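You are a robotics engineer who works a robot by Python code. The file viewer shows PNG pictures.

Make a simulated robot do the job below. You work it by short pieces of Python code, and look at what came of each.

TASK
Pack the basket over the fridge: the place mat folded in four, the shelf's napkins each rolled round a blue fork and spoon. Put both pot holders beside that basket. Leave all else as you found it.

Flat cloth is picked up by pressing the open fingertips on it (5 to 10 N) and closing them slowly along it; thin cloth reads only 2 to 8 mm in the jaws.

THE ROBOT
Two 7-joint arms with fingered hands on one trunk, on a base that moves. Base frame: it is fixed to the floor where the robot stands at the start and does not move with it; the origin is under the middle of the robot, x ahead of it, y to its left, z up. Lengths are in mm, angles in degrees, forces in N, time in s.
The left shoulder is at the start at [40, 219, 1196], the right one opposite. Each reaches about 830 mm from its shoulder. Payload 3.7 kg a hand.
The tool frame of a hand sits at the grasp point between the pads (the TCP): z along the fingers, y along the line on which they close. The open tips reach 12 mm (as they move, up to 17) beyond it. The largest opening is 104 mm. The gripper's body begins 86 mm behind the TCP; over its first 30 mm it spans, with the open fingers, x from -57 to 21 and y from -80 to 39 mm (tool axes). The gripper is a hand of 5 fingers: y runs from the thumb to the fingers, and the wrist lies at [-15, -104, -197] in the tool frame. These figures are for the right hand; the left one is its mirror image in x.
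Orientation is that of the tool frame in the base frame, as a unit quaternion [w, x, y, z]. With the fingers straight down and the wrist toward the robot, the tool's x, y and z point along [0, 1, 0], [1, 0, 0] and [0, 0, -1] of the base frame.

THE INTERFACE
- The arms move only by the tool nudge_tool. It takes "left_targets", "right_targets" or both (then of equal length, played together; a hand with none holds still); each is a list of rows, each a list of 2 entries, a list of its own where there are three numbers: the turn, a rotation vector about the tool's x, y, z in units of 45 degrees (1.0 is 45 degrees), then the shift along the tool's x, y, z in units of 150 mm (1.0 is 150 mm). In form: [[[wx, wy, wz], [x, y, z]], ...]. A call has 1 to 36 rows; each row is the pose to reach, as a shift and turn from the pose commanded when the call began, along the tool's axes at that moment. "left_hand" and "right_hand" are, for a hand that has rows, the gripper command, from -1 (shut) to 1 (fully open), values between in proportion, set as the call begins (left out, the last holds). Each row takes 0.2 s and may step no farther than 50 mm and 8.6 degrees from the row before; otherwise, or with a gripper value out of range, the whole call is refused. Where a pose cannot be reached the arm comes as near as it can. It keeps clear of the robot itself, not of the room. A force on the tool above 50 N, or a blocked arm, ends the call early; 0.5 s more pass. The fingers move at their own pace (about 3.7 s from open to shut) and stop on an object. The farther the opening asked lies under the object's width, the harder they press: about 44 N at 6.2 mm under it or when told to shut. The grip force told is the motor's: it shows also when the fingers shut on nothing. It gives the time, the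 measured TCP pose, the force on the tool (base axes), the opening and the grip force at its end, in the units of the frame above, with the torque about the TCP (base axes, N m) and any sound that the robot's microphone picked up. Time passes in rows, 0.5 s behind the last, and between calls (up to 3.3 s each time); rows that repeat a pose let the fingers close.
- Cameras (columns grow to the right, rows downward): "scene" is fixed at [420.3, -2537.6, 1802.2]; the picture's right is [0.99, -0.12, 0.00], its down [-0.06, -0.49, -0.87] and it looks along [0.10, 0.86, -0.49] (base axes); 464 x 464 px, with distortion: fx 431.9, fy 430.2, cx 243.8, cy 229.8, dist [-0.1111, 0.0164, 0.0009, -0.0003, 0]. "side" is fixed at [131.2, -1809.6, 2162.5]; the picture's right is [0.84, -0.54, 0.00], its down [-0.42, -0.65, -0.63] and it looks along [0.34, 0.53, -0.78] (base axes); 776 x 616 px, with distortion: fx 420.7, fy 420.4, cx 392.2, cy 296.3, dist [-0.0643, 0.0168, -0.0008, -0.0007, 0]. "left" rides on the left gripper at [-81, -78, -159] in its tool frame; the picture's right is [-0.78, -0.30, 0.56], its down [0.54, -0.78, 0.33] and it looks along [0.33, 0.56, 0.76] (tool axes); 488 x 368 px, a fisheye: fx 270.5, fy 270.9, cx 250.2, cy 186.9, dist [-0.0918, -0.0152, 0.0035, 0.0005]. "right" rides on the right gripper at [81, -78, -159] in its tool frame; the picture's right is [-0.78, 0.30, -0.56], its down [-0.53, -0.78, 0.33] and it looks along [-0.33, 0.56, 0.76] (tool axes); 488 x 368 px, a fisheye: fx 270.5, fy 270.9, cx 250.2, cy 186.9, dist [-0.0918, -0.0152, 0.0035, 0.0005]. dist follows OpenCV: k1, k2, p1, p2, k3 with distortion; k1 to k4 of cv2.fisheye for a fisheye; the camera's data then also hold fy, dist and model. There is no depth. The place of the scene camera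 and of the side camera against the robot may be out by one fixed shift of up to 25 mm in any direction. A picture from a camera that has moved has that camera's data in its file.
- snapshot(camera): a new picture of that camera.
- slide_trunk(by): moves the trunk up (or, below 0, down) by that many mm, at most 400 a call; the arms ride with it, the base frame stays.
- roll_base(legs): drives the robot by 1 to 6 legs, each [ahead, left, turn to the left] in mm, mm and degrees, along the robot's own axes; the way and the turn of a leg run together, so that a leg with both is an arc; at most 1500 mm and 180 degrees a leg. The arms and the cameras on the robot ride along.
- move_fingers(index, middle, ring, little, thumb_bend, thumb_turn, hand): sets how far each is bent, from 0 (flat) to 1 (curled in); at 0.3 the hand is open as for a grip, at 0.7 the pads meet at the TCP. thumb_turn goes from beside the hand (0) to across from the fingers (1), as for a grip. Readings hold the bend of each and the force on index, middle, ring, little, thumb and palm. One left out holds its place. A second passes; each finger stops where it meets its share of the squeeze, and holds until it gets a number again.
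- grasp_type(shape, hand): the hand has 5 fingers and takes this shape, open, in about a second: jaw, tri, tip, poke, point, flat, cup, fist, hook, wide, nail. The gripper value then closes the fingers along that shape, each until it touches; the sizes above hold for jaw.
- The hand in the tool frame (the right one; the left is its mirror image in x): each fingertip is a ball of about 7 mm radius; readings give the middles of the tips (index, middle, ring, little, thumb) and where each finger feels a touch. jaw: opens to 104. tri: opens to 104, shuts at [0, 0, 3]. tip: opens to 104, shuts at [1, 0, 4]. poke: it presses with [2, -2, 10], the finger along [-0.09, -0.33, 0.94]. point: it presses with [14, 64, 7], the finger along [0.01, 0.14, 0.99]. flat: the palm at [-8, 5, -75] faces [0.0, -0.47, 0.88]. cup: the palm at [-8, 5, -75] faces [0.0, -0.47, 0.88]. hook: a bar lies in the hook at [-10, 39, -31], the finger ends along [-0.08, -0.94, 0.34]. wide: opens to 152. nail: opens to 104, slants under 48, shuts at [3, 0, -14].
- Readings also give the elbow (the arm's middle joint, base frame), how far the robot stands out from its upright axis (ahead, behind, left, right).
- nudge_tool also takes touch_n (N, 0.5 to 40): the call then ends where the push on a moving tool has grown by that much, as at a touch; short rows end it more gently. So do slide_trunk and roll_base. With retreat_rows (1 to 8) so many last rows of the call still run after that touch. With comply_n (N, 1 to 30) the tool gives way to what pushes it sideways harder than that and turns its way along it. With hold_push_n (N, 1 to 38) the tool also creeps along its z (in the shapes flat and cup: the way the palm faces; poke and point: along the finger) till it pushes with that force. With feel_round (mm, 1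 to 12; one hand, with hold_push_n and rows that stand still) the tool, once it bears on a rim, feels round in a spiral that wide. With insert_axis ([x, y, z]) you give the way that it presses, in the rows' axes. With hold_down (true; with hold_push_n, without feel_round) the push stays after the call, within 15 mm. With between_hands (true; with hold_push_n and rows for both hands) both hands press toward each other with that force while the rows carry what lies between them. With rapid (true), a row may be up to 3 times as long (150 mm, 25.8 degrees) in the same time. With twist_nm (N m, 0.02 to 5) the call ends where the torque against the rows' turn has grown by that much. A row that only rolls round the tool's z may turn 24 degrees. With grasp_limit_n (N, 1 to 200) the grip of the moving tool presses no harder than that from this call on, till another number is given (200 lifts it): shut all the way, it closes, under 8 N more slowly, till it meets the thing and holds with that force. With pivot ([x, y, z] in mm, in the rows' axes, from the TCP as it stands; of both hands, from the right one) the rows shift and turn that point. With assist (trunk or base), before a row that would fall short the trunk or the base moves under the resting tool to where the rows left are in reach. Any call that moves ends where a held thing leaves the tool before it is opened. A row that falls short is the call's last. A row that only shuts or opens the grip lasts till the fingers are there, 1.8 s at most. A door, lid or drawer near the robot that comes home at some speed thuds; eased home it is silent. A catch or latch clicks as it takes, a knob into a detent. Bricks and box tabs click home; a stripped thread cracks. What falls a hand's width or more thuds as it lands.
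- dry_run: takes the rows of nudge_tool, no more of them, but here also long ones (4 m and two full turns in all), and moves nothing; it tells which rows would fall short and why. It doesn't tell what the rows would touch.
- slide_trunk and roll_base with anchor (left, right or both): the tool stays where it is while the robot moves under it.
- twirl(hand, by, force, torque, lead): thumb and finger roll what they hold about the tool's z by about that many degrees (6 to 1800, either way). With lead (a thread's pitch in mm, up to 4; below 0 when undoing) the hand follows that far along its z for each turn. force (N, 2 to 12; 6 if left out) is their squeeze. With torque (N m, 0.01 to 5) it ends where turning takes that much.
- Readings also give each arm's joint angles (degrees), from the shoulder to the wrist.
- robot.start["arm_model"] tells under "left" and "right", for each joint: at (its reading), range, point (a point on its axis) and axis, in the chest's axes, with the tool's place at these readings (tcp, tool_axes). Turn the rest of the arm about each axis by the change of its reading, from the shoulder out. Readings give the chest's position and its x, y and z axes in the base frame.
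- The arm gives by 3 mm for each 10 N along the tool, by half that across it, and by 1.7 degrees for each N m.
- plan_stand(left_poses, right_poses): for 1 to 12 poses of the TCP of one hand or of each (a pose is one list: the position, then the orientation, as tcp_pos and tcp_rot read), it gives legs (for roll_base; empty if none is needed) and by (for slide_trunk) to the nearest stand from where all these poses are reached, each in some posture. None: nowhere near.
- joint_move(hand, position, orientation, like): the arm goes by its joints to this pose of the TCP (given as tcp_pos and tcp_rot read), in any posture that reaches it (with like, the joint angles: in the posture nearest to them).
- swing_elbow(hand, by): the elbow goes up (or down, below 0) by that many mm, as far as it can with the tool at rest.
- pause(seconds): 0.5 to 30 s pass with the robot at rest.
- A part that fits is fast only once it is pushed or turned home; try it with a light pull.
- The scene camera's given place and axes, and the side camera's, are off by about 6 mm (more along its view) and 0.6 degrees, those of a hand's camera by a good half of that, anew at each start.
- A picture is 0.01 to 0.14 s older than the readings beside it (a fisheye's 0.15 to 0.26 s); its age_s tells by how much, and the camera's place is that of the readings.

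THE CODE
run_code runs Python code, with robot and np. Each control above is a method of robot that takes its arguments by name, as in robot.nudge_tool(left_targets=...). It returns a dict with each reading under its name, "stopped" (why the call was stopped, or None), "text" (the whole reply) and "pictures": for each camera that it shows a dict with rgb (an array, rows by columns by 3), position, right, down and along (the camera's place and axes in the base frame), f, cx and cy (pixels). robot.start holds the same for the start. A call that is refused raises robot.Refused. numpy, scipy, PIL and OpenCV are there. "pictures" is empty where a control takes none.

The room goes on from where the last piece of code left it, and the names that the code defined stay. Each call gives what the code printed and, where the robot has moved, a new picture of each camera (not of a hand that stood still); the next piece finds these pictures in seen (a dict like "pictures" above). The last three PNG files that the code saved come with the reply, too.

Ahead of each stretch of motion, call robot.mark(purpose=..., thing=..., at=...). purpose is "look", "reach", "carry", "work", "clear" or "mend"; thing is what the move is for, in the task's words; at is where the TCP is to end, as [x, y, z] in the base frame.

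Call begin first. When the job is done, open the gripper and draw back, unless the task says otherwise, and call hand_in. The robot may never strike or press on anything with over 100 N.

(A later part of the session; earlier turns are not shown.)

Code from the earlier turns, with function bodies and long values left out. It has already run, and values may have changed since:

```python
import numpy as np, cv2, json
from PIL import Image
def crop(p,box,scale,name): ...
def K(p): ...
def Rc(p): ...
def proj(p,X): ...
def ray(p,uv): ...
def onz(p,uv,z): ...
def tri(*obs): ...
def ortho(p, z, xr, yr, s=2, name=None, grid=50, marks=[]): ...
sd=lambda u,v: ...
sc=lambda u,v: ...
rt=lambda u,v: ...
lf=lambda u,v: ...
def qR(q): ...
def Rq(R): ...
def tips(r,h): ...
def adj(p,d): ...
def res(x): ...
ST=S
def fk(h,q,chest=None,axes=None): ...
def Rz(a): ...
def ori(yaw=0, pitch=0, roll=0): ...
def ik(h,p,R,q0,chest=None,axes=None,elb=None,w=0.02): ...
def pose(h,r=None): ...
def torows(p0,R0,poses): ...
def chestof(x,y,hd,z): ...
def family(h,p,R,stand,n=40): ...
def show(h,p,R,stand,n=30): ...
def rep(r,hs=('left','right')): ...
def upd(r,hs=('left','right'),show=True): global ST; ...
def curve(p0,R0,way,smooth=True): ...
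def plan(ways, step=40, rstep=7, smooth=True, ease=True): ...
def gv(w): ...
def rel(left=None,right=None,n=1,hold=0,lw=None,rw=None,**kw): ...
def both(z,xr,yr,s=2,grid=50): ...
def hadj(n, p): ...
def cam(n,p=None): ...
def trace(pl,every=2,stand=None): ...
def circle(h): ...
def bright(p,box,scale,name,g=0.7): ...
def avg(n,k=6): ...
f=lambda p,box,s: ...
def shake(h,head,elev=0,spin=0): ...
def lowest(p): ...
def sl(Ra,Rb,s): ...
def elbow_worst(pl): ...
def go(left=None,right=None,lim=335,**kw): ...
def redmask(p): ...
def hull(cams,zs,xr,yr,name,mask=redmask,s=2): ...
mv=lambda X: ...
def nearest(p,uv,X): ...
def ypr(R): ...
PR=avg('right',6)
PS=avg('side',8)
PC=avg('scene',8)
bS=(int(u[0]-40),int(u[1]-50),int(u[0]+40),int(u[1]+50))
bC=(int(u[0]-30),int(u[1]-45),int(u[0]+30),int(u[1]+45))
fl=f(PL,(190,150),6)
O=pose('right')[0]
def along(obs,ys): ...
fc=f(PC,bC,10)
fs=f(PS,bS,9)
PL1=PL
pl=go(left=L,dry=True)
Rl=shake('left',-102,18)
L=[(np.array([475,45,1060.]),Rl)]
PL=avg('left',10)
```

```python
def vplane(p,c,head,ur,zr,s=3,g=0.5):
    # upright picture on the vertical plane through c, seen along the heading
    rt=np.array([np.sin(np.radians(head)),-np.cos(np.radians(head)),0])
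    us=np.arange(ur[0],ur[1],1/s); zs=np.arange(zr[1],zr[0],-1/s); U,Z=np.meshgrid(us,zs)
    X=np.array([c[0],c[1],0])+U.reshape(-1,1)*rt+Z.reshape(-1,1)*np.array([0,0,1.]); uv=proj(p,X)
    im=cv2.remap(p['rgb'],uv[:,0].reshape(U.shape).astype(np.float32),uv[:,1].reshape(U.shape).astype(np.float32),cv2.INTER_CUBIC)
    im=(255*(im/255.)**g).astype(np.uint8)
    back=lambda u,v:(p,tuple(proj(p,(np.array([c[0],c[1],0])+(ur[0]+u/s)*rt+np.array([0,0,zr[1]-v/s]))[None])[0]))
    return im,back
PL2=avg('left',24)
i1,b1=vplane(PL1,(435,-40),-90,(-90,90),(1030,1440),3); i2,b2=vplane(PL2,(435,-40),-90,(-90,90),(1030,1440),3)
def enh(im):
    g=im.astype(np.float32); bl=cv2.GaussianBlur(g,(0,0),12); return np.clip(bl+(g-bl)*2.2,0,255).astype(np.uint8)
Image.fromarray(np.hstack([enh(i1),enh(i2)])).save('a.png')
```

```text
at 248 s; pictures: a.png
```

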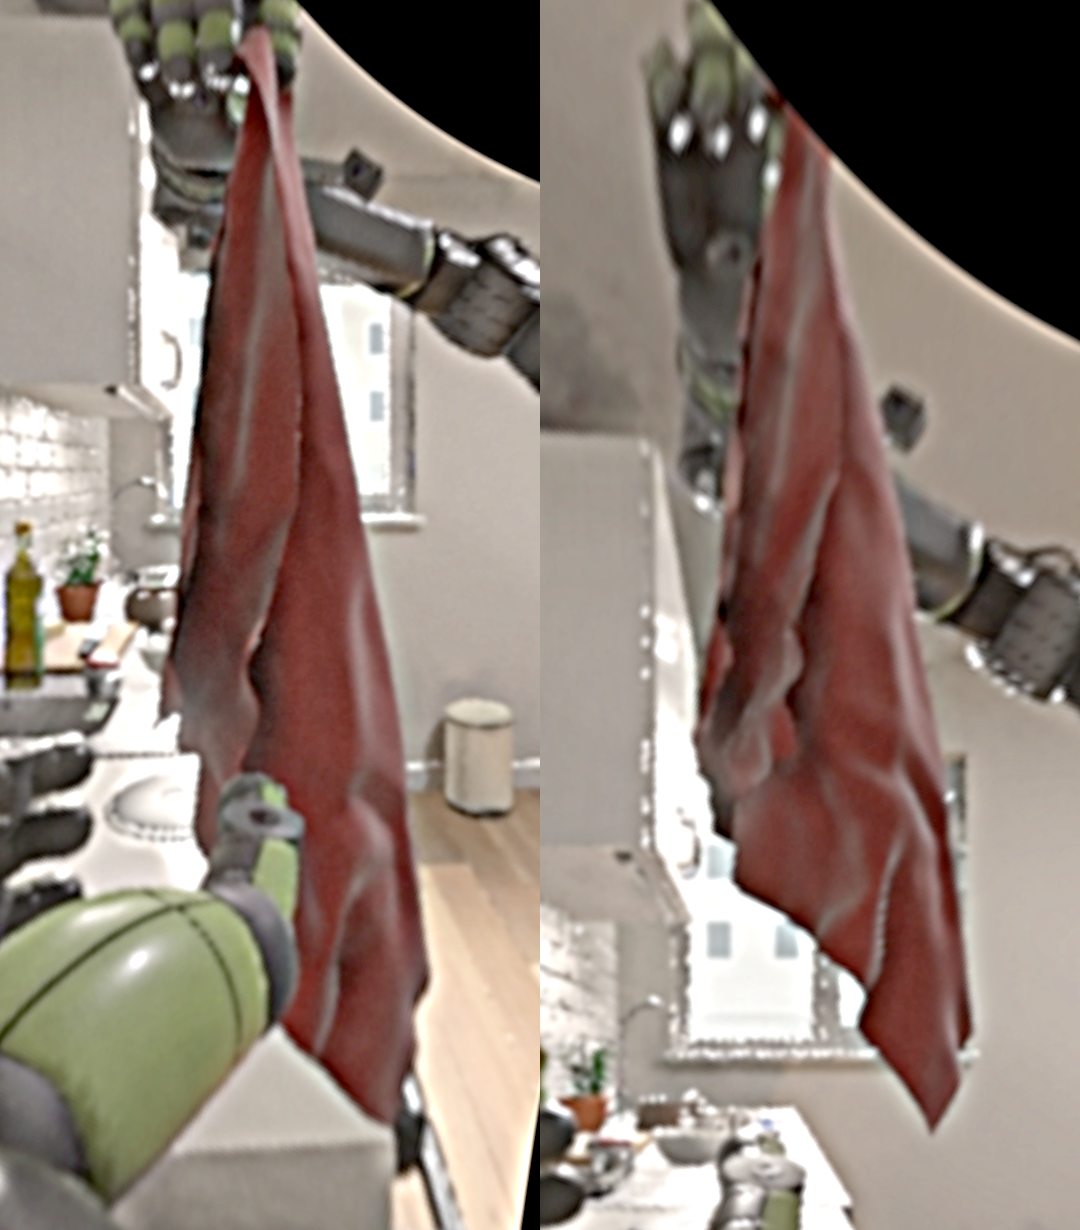

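```python
pr_,Rr_=pose('right')
Rr1=Rz(-57)@Rr_
Rr=[(np.array([428,-25,1425.]),Rr1)]
L=[(np.array([490,75,1190.]),shake('left',-105,0))]
pl=go(left=L,right=Rr,rstep=5,dry=True); trace(pl,4); print(elbow_worst(pl))
```

```text
13 rows: every row is in reach
l [ 476.   46. 1066.] [ 21.  14.  18.  79. 109. -81.  22.] 0.0 E [141. 146. 945.] W [413. 248. 992.]
l [ 481.   56. 1109.] [ 25.  19.  16.  82. 106. -82.  28.] 0.0 E [160. 171. 963.] W [ 423.  265. 1055.]
l [ 486.   66. 1152.] [ 32.  23.  14.  83. 105. -83.  33.] 0.0 E [183. 196. 989.] W [ 432.  281. 1119.]
l [ 490.   75. 1190.] [ 39.  27.  12.  83. 103. -86.  36.] 0.0 E [ 204.  215. 1019.] W [ 440.  293. 1175.]
r [ 433.  -61. 1425.] [ 137.   17. -124.   69. -140.  -56.  -84.] 0.0 E [ 234. -451. 1442.] W [ 468. -277. 1473.]
r [ 431.  -48. 1425.] [ 146.   22. -124.   88. -134.  -27.  -87.] 0.0 E [ 193. -478. 1466.] W [ 394. -264. 1473.]
r [ 429.  -36. 1425.] [ 148.   23. -116.  100. -130.    5.  -87.] 0.0 E [ 178. -482. 1475.] W [ 324. -228. 1473.]
r [ 428.  -25. 1425.] [ 153.   17. -112.  104. -129.   29.  -79.] 0.0 E [ 161. -449. 1497.] W [ 273. -179. 1473.]
216.84157579360672
at 248 s; pictures: scene, side
```

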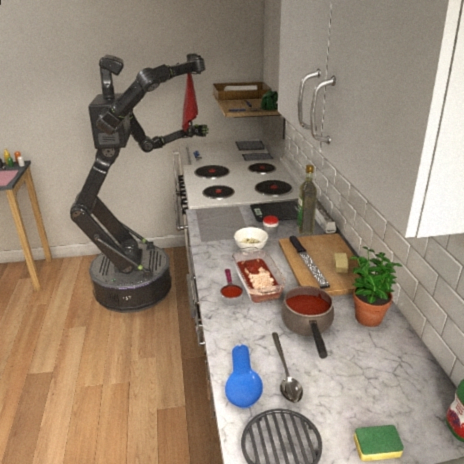

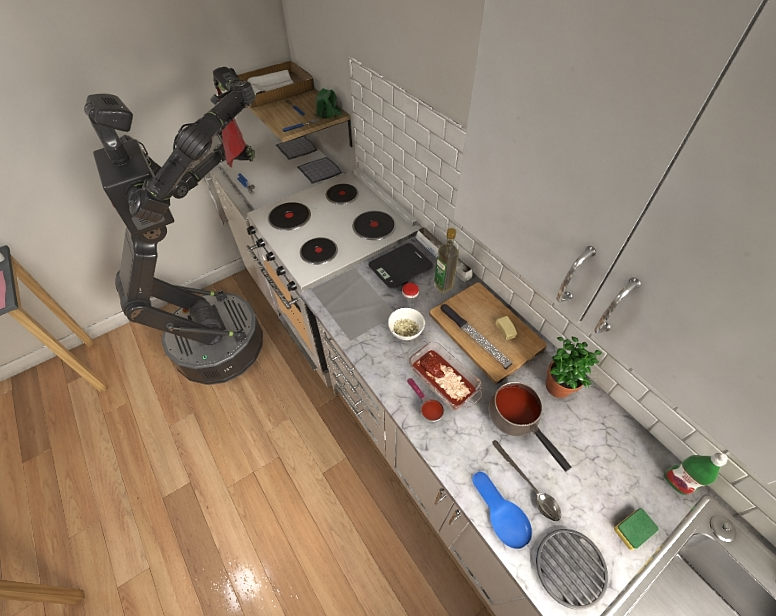

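```python
L=[(np.array([490,75,1150.]),shake('left',-105,0))]
robot.mark(purpose='reach',thing='red napkin side corner',at=[490,75,1150])
go(left=L,right=Rr,rstep=5,hold=2)
```

```text
t 251.0 stopped: None
  left [ 490.    75.5 1150.6] ypr [-14.8  -0.1 -90.1] F [-0.2, 1.0, 0.3] w 34.4 g 0.0 ff [0.0, 0.0, 0.0, 0.1, 0.0, 0.0] 
      q [ 34.  26.  12.  82. 104. -86.  31.] elb [190.1, 208.1, 1003.0]
  right [ 427.6  -24.5 1424.2] ypr [40.1 49.5  0.7] F [-0.2, -0.4, -0.5] w 0.0 g 44.3 ff [0.0, 0.1, 0.0, 0.0, 0.0, 0.0] 
      q [ 151.   18. -109.  104. -128.   32.  -82.] elb [169.2, -454.9, 1490.9]
  base [-30.5, -155.7, 0.2] chest z 1225.2 ["left joints allow a turn about the tool's z of: [80.0, -100.0]", "right joints allow a turn about the tool's z of: [140.0, -140.0]", 'stops so far: 1']
at 251 s; pictures: scene, right, left, side
```

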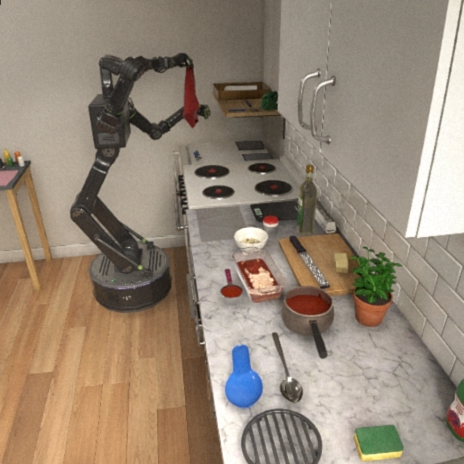

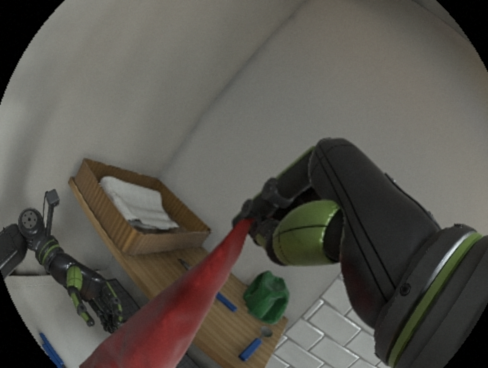

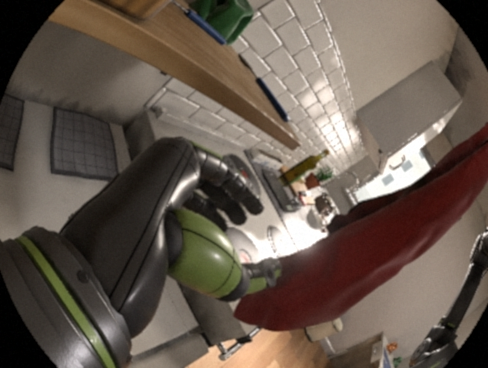

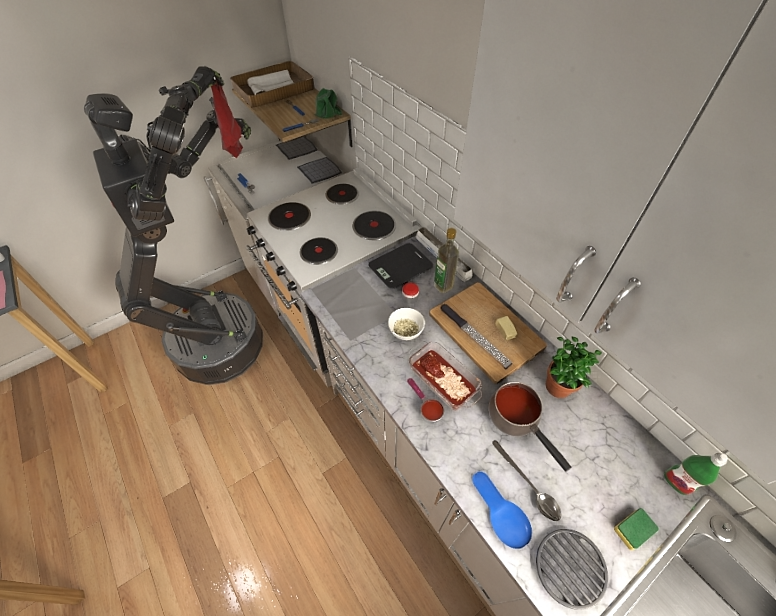

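```python
PL3=avg('left',20); PR=avg('right',8); print(PL3['position'])
i3,b3=vplane(PL3,(435,-25),-90,(-100,100),(1030,1440),3)
Image.fromarray(enh(i3)).save('a.png')
bright(PR,(0,150,330,368),4,'b.png',0.6)
```

```text
[ 455.   249.1 1231.5]
at 252 s; pictures: a.png, b.png
```

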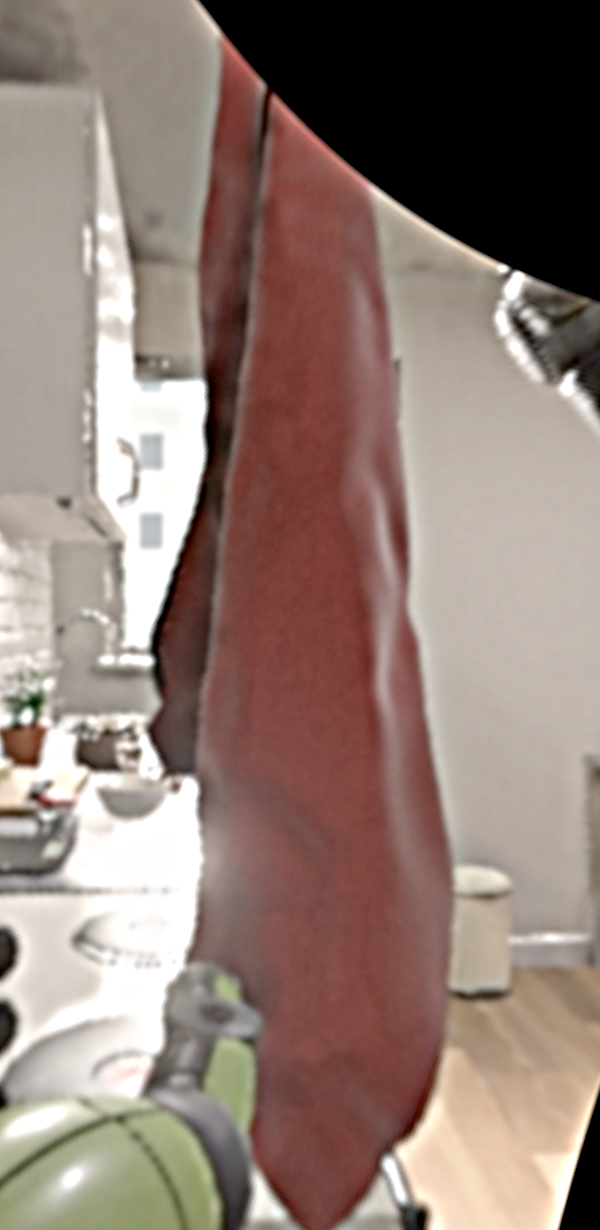

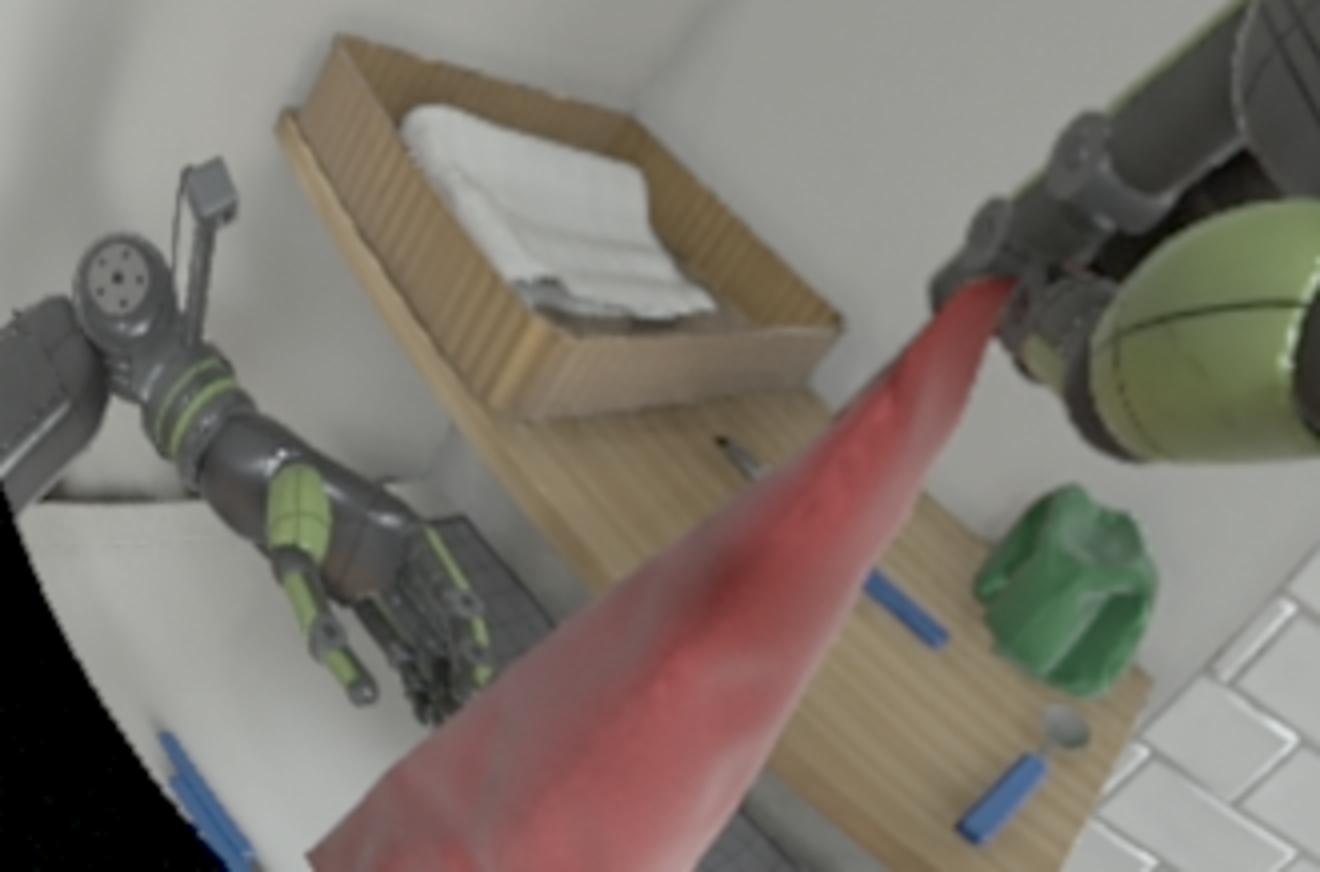

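```python
pr1,Rr1=pose('right'); dR=Rz(-57.4)
def moved(p,dR,o0,o1):
    q=dict(p); q['position']=o1+dR@(np.array(p['position'])-o0)
    for k in('right','down','along'): q[k]=dR@np.array(p[k])
    return q
print([k for k in PL1 if k!='rgb'])
M1=moved(PL1,dR,pr_,pr1); M2=moved(PL2,dR,pr_,pr1)
o1=lambda u,v:(M1,b1(u,v)[1]); o2=lambda u,v:(M2,b2(u-540,v)[1])
print('P',tri(o1(390,1125),o2(935,1130),b3(320,1228)))
print('kink',tri(o1(255,650),o2(797,630)),tri(o1(255,650),o2(797,630),b3(156,660)))
print('edge up',tri(o1(297,500),o2(838,470)))
print('low',tri(o2(790,755),b3(152,730)),tri(o2(765,778),b3(168,775)),tri(o2(740,795),b3(190,775)))
print('B',tri(o1(163,715),o2(715,830)),'e',tri(o1(198,845),o2(735,880)),'foldbot',tri(o1(428,980),o2(972,1040)))
PS=avg('side',8); PC=avg('scene',8)
u=proj(PS,np.array([[440,-30,1220.]]))[0]
bS=(int(u[0]-40),int(u[1]-50),int(u[0]+40),int(u[1]+50)); bright(PS,bS,9,'b.png')
u=proj(PC,np.array([[440,-30,1220.]]))[0]
bC=(int(u[0]-30),int(u[1]-45),int(u[0]+30),int(u[1]+45)); bright(PC,bC,10,'c.png')
```

```text
['position', 'right', 'down', 'along', 'f', 'cx', 'cy', 'fy', 'dist', 'model', 'age_s']
P (array([ 430.9,   21.8, 1064.8]), [2.8, 2.5, 2.0])
kink (array([ 457.5,  -13.4, 1224.3]), [0.3, 0.3]) (array([ 475.1,   -3.1, 1221.7]), [7.4, 7.2, 5.7])
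edge up (array([ 454.3,    0.3, 1272.6]), [0.1, 0.1])
low (array([ 477.3,   -6.7, 1188.4]), [11.7, 11.7]) (array([ 475.4,  -15.6, 1177.8]), [6.1, 6.1]) (array([ 469.5,  -29.6, 1175.9]), [5.4, 5.4])
B (array([ 418.6,  -83.2, 1179.6]), [3.5, 3.5]) e (array([ 448.5,  -44.9, 1148.9]), [0.3, 0.3]) foldbot (array([ 393. ,   20.6, 1092.7]), [0.5, 0.5])
at 252 s; pictures: b.png, c.png
```

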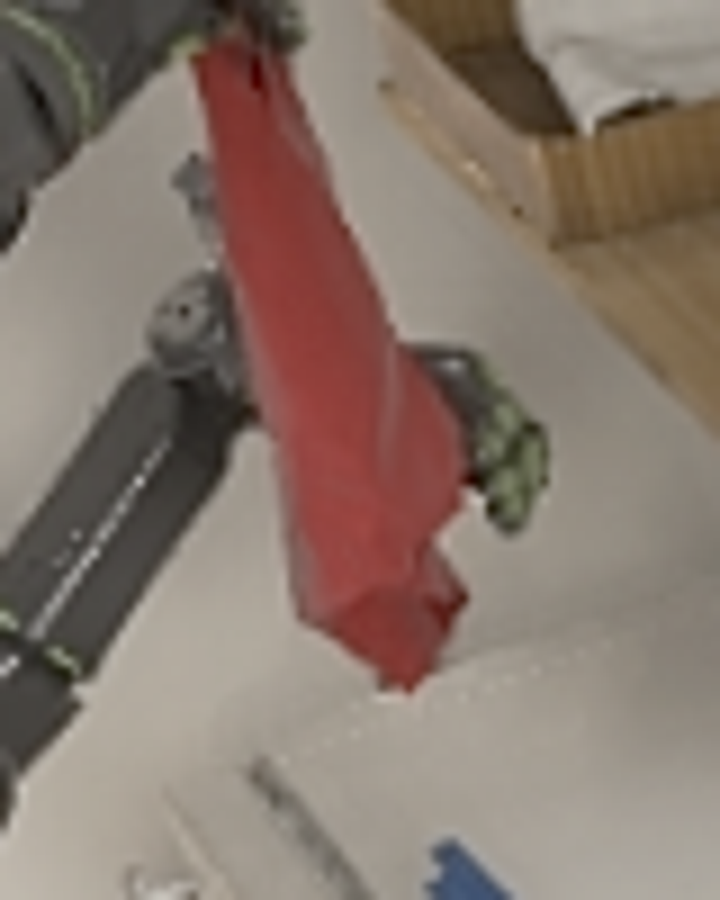

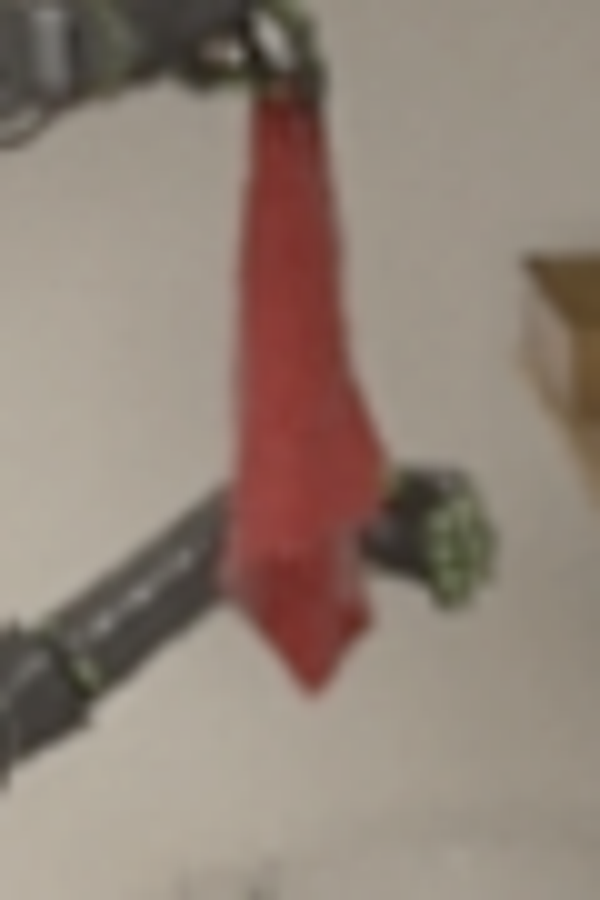

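```python
PS=avg('side',40); PC=avg('scene',40)
def enhc(p,box,s,marks=(),k=2.5,sig=2.0):
    im=p['rgb'].astype(np.float32); bl=cv2.GaussianBlur(im,(0,0),sig); im=np.clip(bl+(im-bl)*k,0,255)
    im=(255*(im/255)**0.75).astype(np.uint8)[box[1]:box[3],box[0]:box[2]]
    im=cv2.resize(im,None,fx=s,fy=s,interpolation=cv2.INTER_LANCZOS4)
    for m in marks:
        u=(proj(p,np.array([m],float))[0]-box[:2]+.5)*s; cv2.circle(im,(int(u[0]),int(u[1])),4,(0,255,255),1)
    return im
mk=[(418.6,-83.2,1179.6),(448.5,-44.9,1148.9),(431,22,1065),(480,1,1225),(483,-25,1195),(393,20.6,1092.7)]
Image.fromarray(enhc(PS,(bS[0]+15,bS[1],bS[2]-15,bS[3]-15),13,mk)).save('a.png')
Image.fromarray(enhc(PC,(bC[0]+12,bC[1],bC[2]-10,bC[3]-12),14,mk)).save('b.png')
```

```text
at 252 s; pictures: a.png, b.png
```

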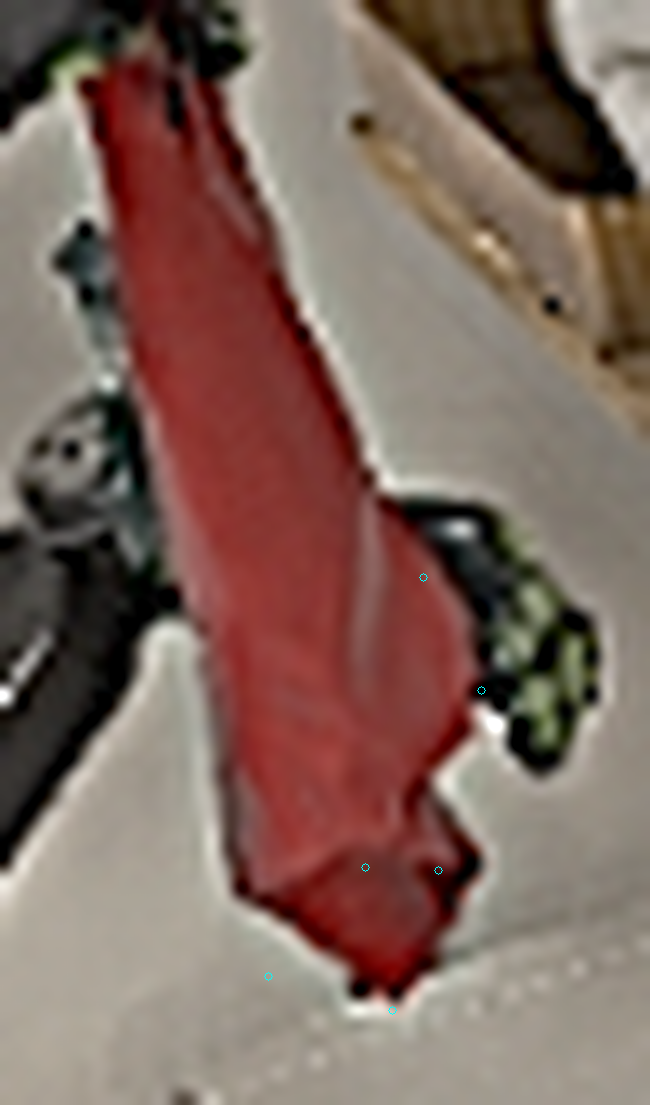

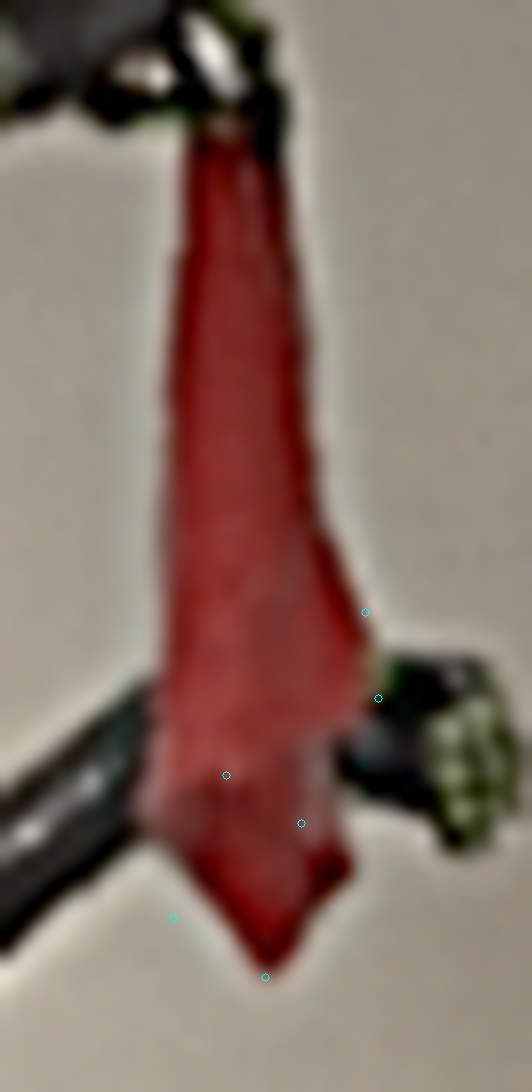

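```python
Rp=ori(-100,20,-28); print(Rp.round(2))
Rp2=ori(-100,20,28); print(Rp2.round(2))
Rp=Rp if Rp[0,2]<Rp2[0,2] else Rp2
R0=pose('left')[1]
L=[(np.array([505,55,1215.]),sl(R0,Rp,0.55)),(np.array([516,-22,1222.]),Rp)]
pl=go(left=L,dry=True); trace(pl,2); print(elbow_worst(pl))
```

```text
[[ 0.9 -0.  -0.5]
 [-0.1 -0.9 -0.3]
 [-0.5  0.3 -0.8]]
[[ 0.9 -0.3  0.4]
 [-0.1 -0.9 -0.4]
 [ 0.5  0.3 -0.8]]
14 rows: left hand would fall short: row 10, 11, 12, 13, 14 (row 10: joint 6 at its end (1 is at the shoulder); short by 3.0 mm and 2.0 degrees; no clear posture reaches the last pose from here; it does with the base 100.0 mm ahead and 0.0 to the left; it does with the tool turned by [0.0, -29.0, 9.0] degrees about the base axes; with assist the robot looks for a place from which the rows are in reach)
left fingertips at the last pose, as now bent (base frame): [[508.0, -46.0, 1228.0], [523.0, -49.0, 1220.0], [539.0, -50.0, 1215.0], [558.0, -52.0, 1219.0], [514.0, 0.0, 1211.0]]
l [ 491.   75. 1157.] [ 37.  26.  11.  78. 104. -88.  28.] 0.0 E [ 201.  210. 1013.] W [ 450.  295. 1144.]
l [ 495.   72. 1182.] [ 49.  26.   7.  67. 105. -97.  17.] 0.0 E [ 240.  208. 1053.] W [ 490.  296. 1179.]
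l [ 500.   66. 1201.] [  60.   25.    2.   55.  105. -106.    5.] 0.0 E [ 273.  201. 1100.] W [ 529.  288. 1216.]
l [ 504.   58. 1213.] [  72.   23.   -5.   41.  103. -113.  -10.] 0.0 E [ 298.  190. 1153.] W [ 563.  271. 1250.]
l [ 508.   45. 1218.] [  87.   25.  -47.   23.  130. -113.  -31.] 0.1 E [ 308.  188. 1226.] W [ 591.  243. 1280.]
l [ 511.   20. 1221.] [  98.   21.  -91.   17.  162. -113.  -48.] 6.6 E [ 314.  161. 1269.] W [ 602.  200. 1311.]
l [ 515.  -13. 1222.] [ 102.   16.  -98.   17.  162. -113.  -58.] 12.1 E [ 319.  132. 1288.] W [ 607.  146. 1341.]
l [ 516.  -22. 1222.] [ 103.   14.  -99.   17.  162. -113.  -61.] 13.1 E [ 319.  123. 1292.] W [ 608.  131. 1348.]
214.39085072789078
at 252 s; pictures: scene, side
```

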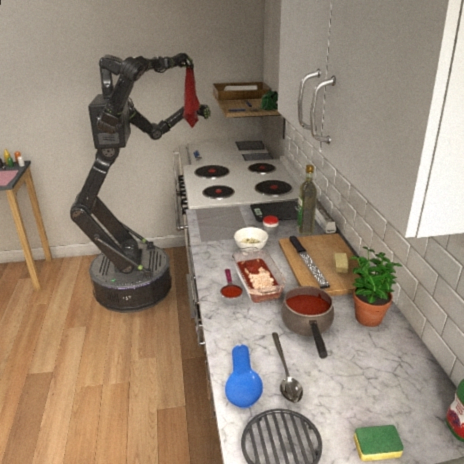

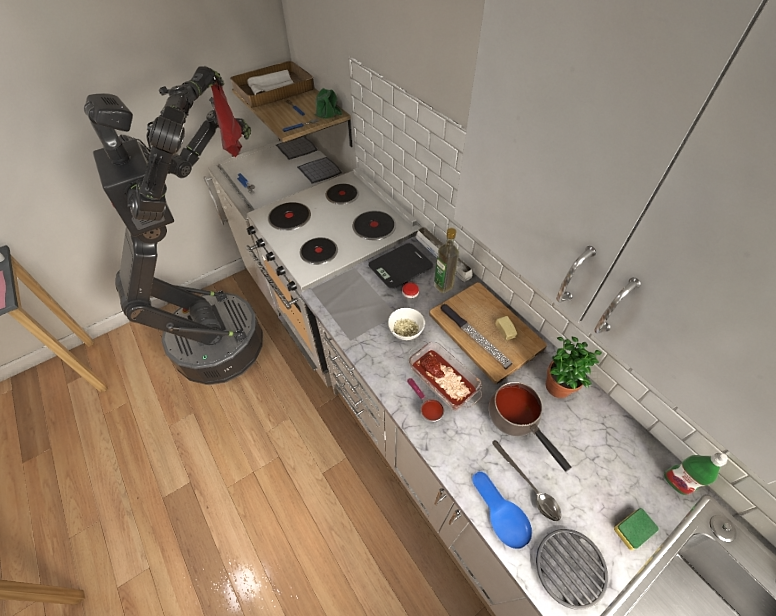

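```python
th=40; O0=pose('right')[0]; O1=np.array([415,-10,1425.]); Rr2=Rz(th)@pose('right')[1]
mv=lambda X:O1+Rz(th)@(np.array(X,float)-O0)
Rp=ori(-100+th,18,-35); R0=pose('left')[1]
pre=mv((512,-22,1215)); print(pre, mv((471,-25,1200)))
L=[(np.array([490,75,1195.]),sl(R0,Rp,0.55)),(pre,Rp)]
Rr=[(O0+(O1-O0)*.55,Rz(th*.55)@pose('right')[1]),(O1,Rr2)]
pl=go(left=L,right=Rr,dry=True); trace(pl,3); print(elbow_worst(pl))
print('cam',mv((471,-25,1200))+Rp@np.array([-81,-78,-159]))
```

```text
[ 478.    46.2 1215.8] [ 448.6   17.5 1200.8]
10 rows: every row is in reach
l [ 490.   75. 1156.] [ 37.  27.  11.  80. 103. -87.  29.] 0.0 E [ 198.  212. 1012.] W [ 445.  295. 1147.]
l [ 490.   75. 1184.] [ 50.  30.   5.  73. 101. -97.  16.] 0.0 E [ 237.  224. 1062.] W [ 475.  296. 1218.]
l [ 488.   69. 1204.] [  60.   30.   -2.   69.   98. -104.    3.] 0.0 E [ 263.  224. 1107.] W [ 491.  278. 1285.]
l [ 478.   46. 1216.] [  66.   29.   -7.   73.   94. -107.   -4.] 0.0 E [ 277.  216. 1129.] W [ 486.  236. 1334.]
r [ 427.  -24. 1424.] [ 150.   19. -109.  104. -129.   29.  -83.] 0.0 E [ 174. -457. 1487.] W [ 277. -183. 1473.]
r [ 423.  -19. 1425.] [ 147.   22. -112.  100. -128.   10.  -89.] 0.0 E [ 184. -472. 1475.] W [ 314. -208. 1473.]
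r [ 418.  -14. 1425.] [ 146.   20. -118.   93. -130.  -12.  -89.] 0.0 E [ 190. -465. 1474.] W [ 356. -223. 1473.]
r [ 415.  -10. 1425.] [ 143.   18. -120.   85. -134.  -28.  -87.] 0.0 E [ 206. -452. 1466.] W [ 394. -227. 1473.]
237.69288240654464
cam [ 392.6  127.6 1351.4]
at 252 s; pictures: scene, side
```

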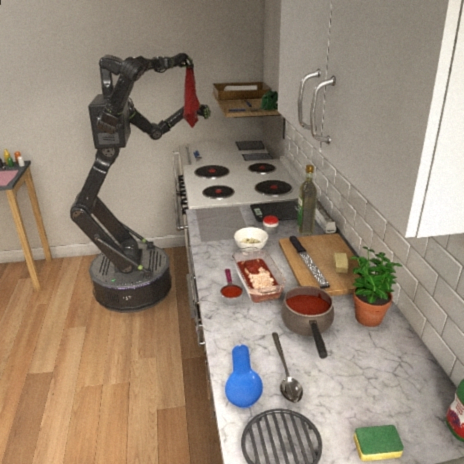

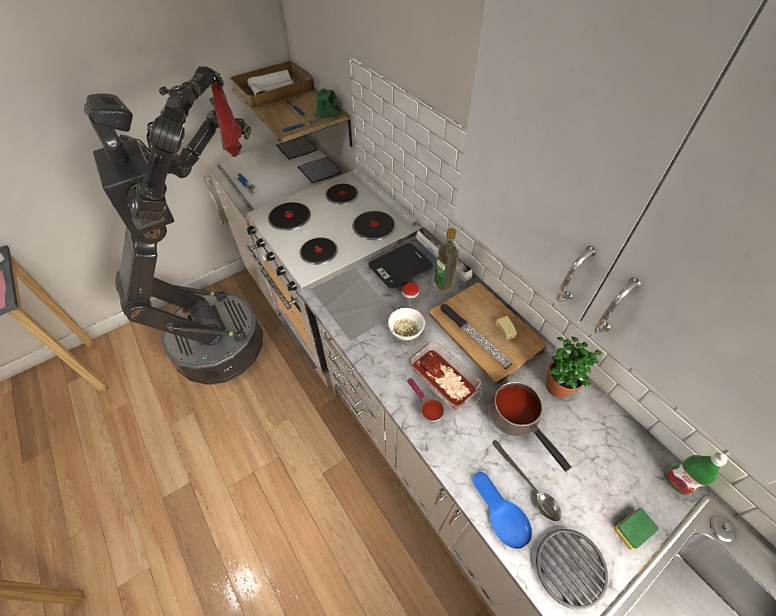

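```python
Rp=ori(-100+th,15,-45)
L=[(np.array([492,78,1190.]),sl(R0,Rp,0.55)),(pre+[0,3,0],Rp)]
robot.mark(purpose='reach',thing='red napkin side corner',at=list(pre))
go(left=L,right=Rr,rstep=5,hold=3,lw=44)
```

```text
t 255.3 stopped: None
  left [ 477.9   48.  1215.2] ypr [-49.1  10.5 -45.7] F [-0.3, 0.5, 0.2] w 42.4 g 0.1 ff [0.1, 0.0, 0.0, 0.1, 0.0, 0.0] 
      q [  70.   34.  -20.   66.  107. -104.   -1.] elb [270.2, 236.9, 1149.8]
  right [ 415.4  -10.5 1425.1] ypr [79.9 49.5  0.7] F [-0.4, 0.0, -0.1] w 0.0 g 44.0 ff [0.1, 0.1, 0.1, 0.0, 0.0, 0.0] 
      q [ 145.   17. -122.   86. -131.  -29.  -88.] elb [199.0, -451.9, 1471.0]
  base [-30.5, -155.7, 0.2] chest z 1224.1 ["left joints allow a turn about the tool's z of: [40.0, -130.0]", "right joints allow a turn about the tool's z of: [50.0, -80.0]", 'stops so far: 1']
at 255 s; pictures: scene, right, left, side
```

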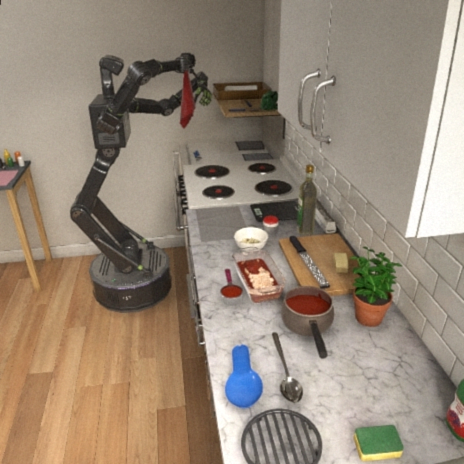

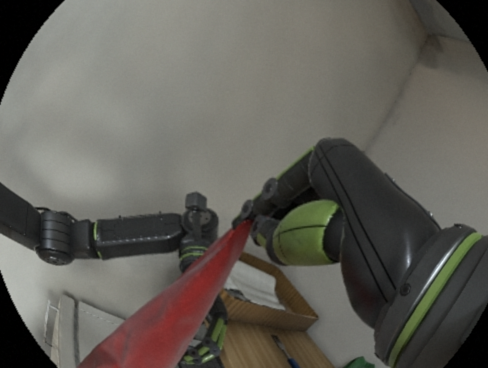

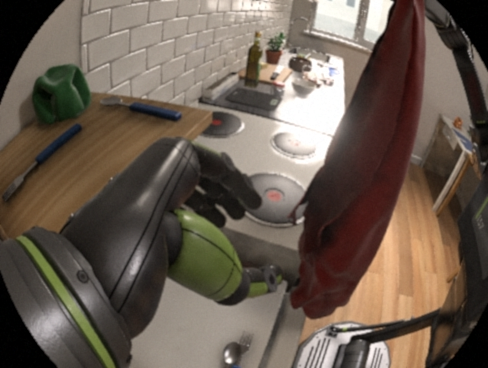

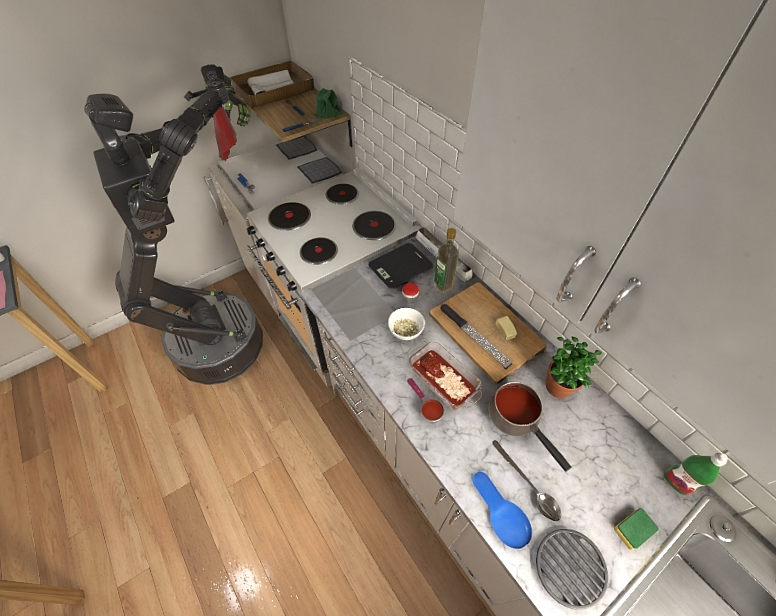

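```python
PL4=avg('left',20); print(PL4['position'],tips(ST,'left').round())
im=(255*(PL4['rgb']/255.)**0.55).astype(np.uint8); box=(170,110,430,340); s=5
im=enh(cv2.resize(im[box[1]:box[3],box[0]:box[2]],None,fx=s,fy=s,interpolation=cv2.INTER_CUBIC))
for nm,m in(('bul',(483,-25,1195)),('edge',(469,-8,1210)),('root',(455,-48,1178)),('e',(448.5,-45,1149)),('tgt',(471,-25,1200))):
    u=(proj(PL4,mv(m)[None])[0]-box[:2]+.5)*s; cv2.circle(im,(int(u[0]),int(u[1])),4,(0,255,255),1); cv2.putText(im,nm,(int(u[0])+5,int(u[1])),0,0.5,(0,255,255),1)
Image.fromarray(im).save('a.png')
```

```text
[ 450.4  167.  1366.8] [[ 491.   23. 1222.]
 [ 502.   28. 1210.]
 [ 514.   37. 1201.]
 [ 530.   47. 1199.]
 [ 457.   68. 1207.]]
at 255 s; pictures: a.png
```

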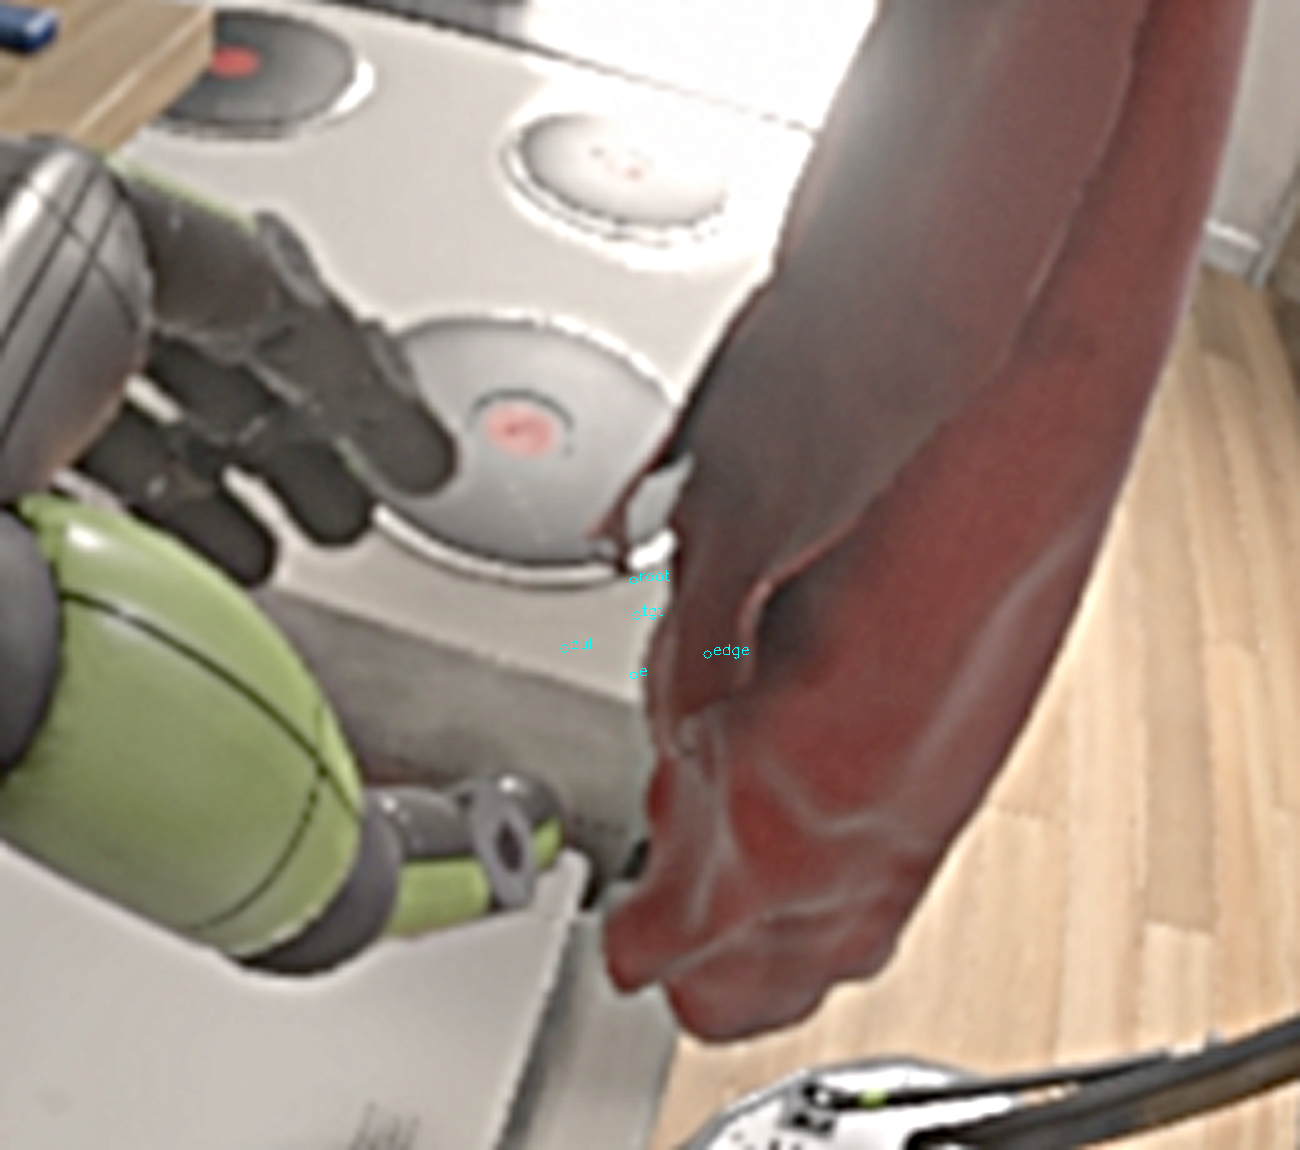

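```python
pr2,Rr2=pose('right')
def mvp(p,o0,y0): return moved(p,Rz(79.9-y0),o0,pr2)
V1=mvp(PL1,pr_,97.5); V2=mvp(PL2,pr_,97.5); V3=mvp(PL3,pr1,40.1); VC=mvp(PC,pr1,40.1); VS=mvp(PS,pr1,40.1)
PS4=avg('side',30); PC4=avg('scene',30); PL4b=avg('left',20)
f4=f(PL4,(170,110),5)
o1=lambda u,v:(V1,b1(u,v)[1]); o2=lambda u,v:(V2,b2(u-540,v)[1]); o3=lambda u,v:(V3,b3(u,v)[1])
print('tipB 1+4',tri(o1(163,715),f4(588,537)),' 3+4',tri(o3(152,730),f4(588,537)),tri(o3(165,775),f4(620,570)),'2+4',tri(o2(715,830),f4(620,570)),tri(o2(700,735),f4(588,537)))
print('kink 1+4',tri(o1(255,650),f4(765,585)),'2+4',tri(o2(790,610),f4(765,585)),tri(o2(785,690),f4(765,585)))
print('lobe',tri(o1(257,715),f4(745,680)),tri(o2(802,670),f4(745,680)),tri(o2(795,740),f4(745,680)),tri(o2(765,775),f4(690,715)))
print('P',tri(o1(390,1125),o2(935,1130)),proj(PL4,tri(o1(390,1125),o2(935,1130))[0][None]))
u=proj(PS4,np.array([[425,-10,1220.]]))[0]; bS4=(int(u[0]-25),int(u[1]-50),int(u[0]+25),int(u[1]+35)); u=proj(PC4,np.array([[425,-10,1220.]]))[0]; bC4=(int(u[0]-20),int(u[1]-42),int(u[0]+22),int(u[1]+33))
Image.fromarray(enhc(PS4,bS4,13)).save('b.png'); Image.fromarray(enhc(PC4,bC4,14)).save('c.png')
bright(PL4b,(260,150,350,280),10,'a.png',0.5)
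```

```text
tipB 1+4 (array([ 460.2,    8.2, 1204.5]), [0.5, 0.5])  3+4 (array([ 464.4,   12.4, 1200.3]), [7.2, 7.2]) (array([ 458.9,    8.1, 1186.7]), [10.3, 10.3]) 2+4 (array([ 452.4,  -20.4, 1169.2]), [2.0, 2.0]) (array([ 460.3,   -1.2, 1195. ]), [1.0, 1.0])
kink 1+4 (array([ 433.2,   27. , 1227.4]), [1.1, 1.1]) 2+4 (array([ 433.9,   25.9, 1226.4]), [1.9, 1.9]) (array([ 431.2,    8.8, 1209.2]), [1.4, 1.4])
lobe (array([ 431. ,   27.3, 1207.1]), [2.6, 2.6]) (array([ 430.5,   28. , 1207.3]), [2.0, 2.0]) (array([ 428.4,   13.8, 1191. ]), [2.1, 2.1]) (array([ 436.6,   14.3, 1178.3]), [4.1, 4.1])
P (array([ 384.6,   20.9, 1062.9]), [0.8, 0.8]) [[314.8 318.4]]
at 255 s; pictures: b.png, c.png, a.png
```

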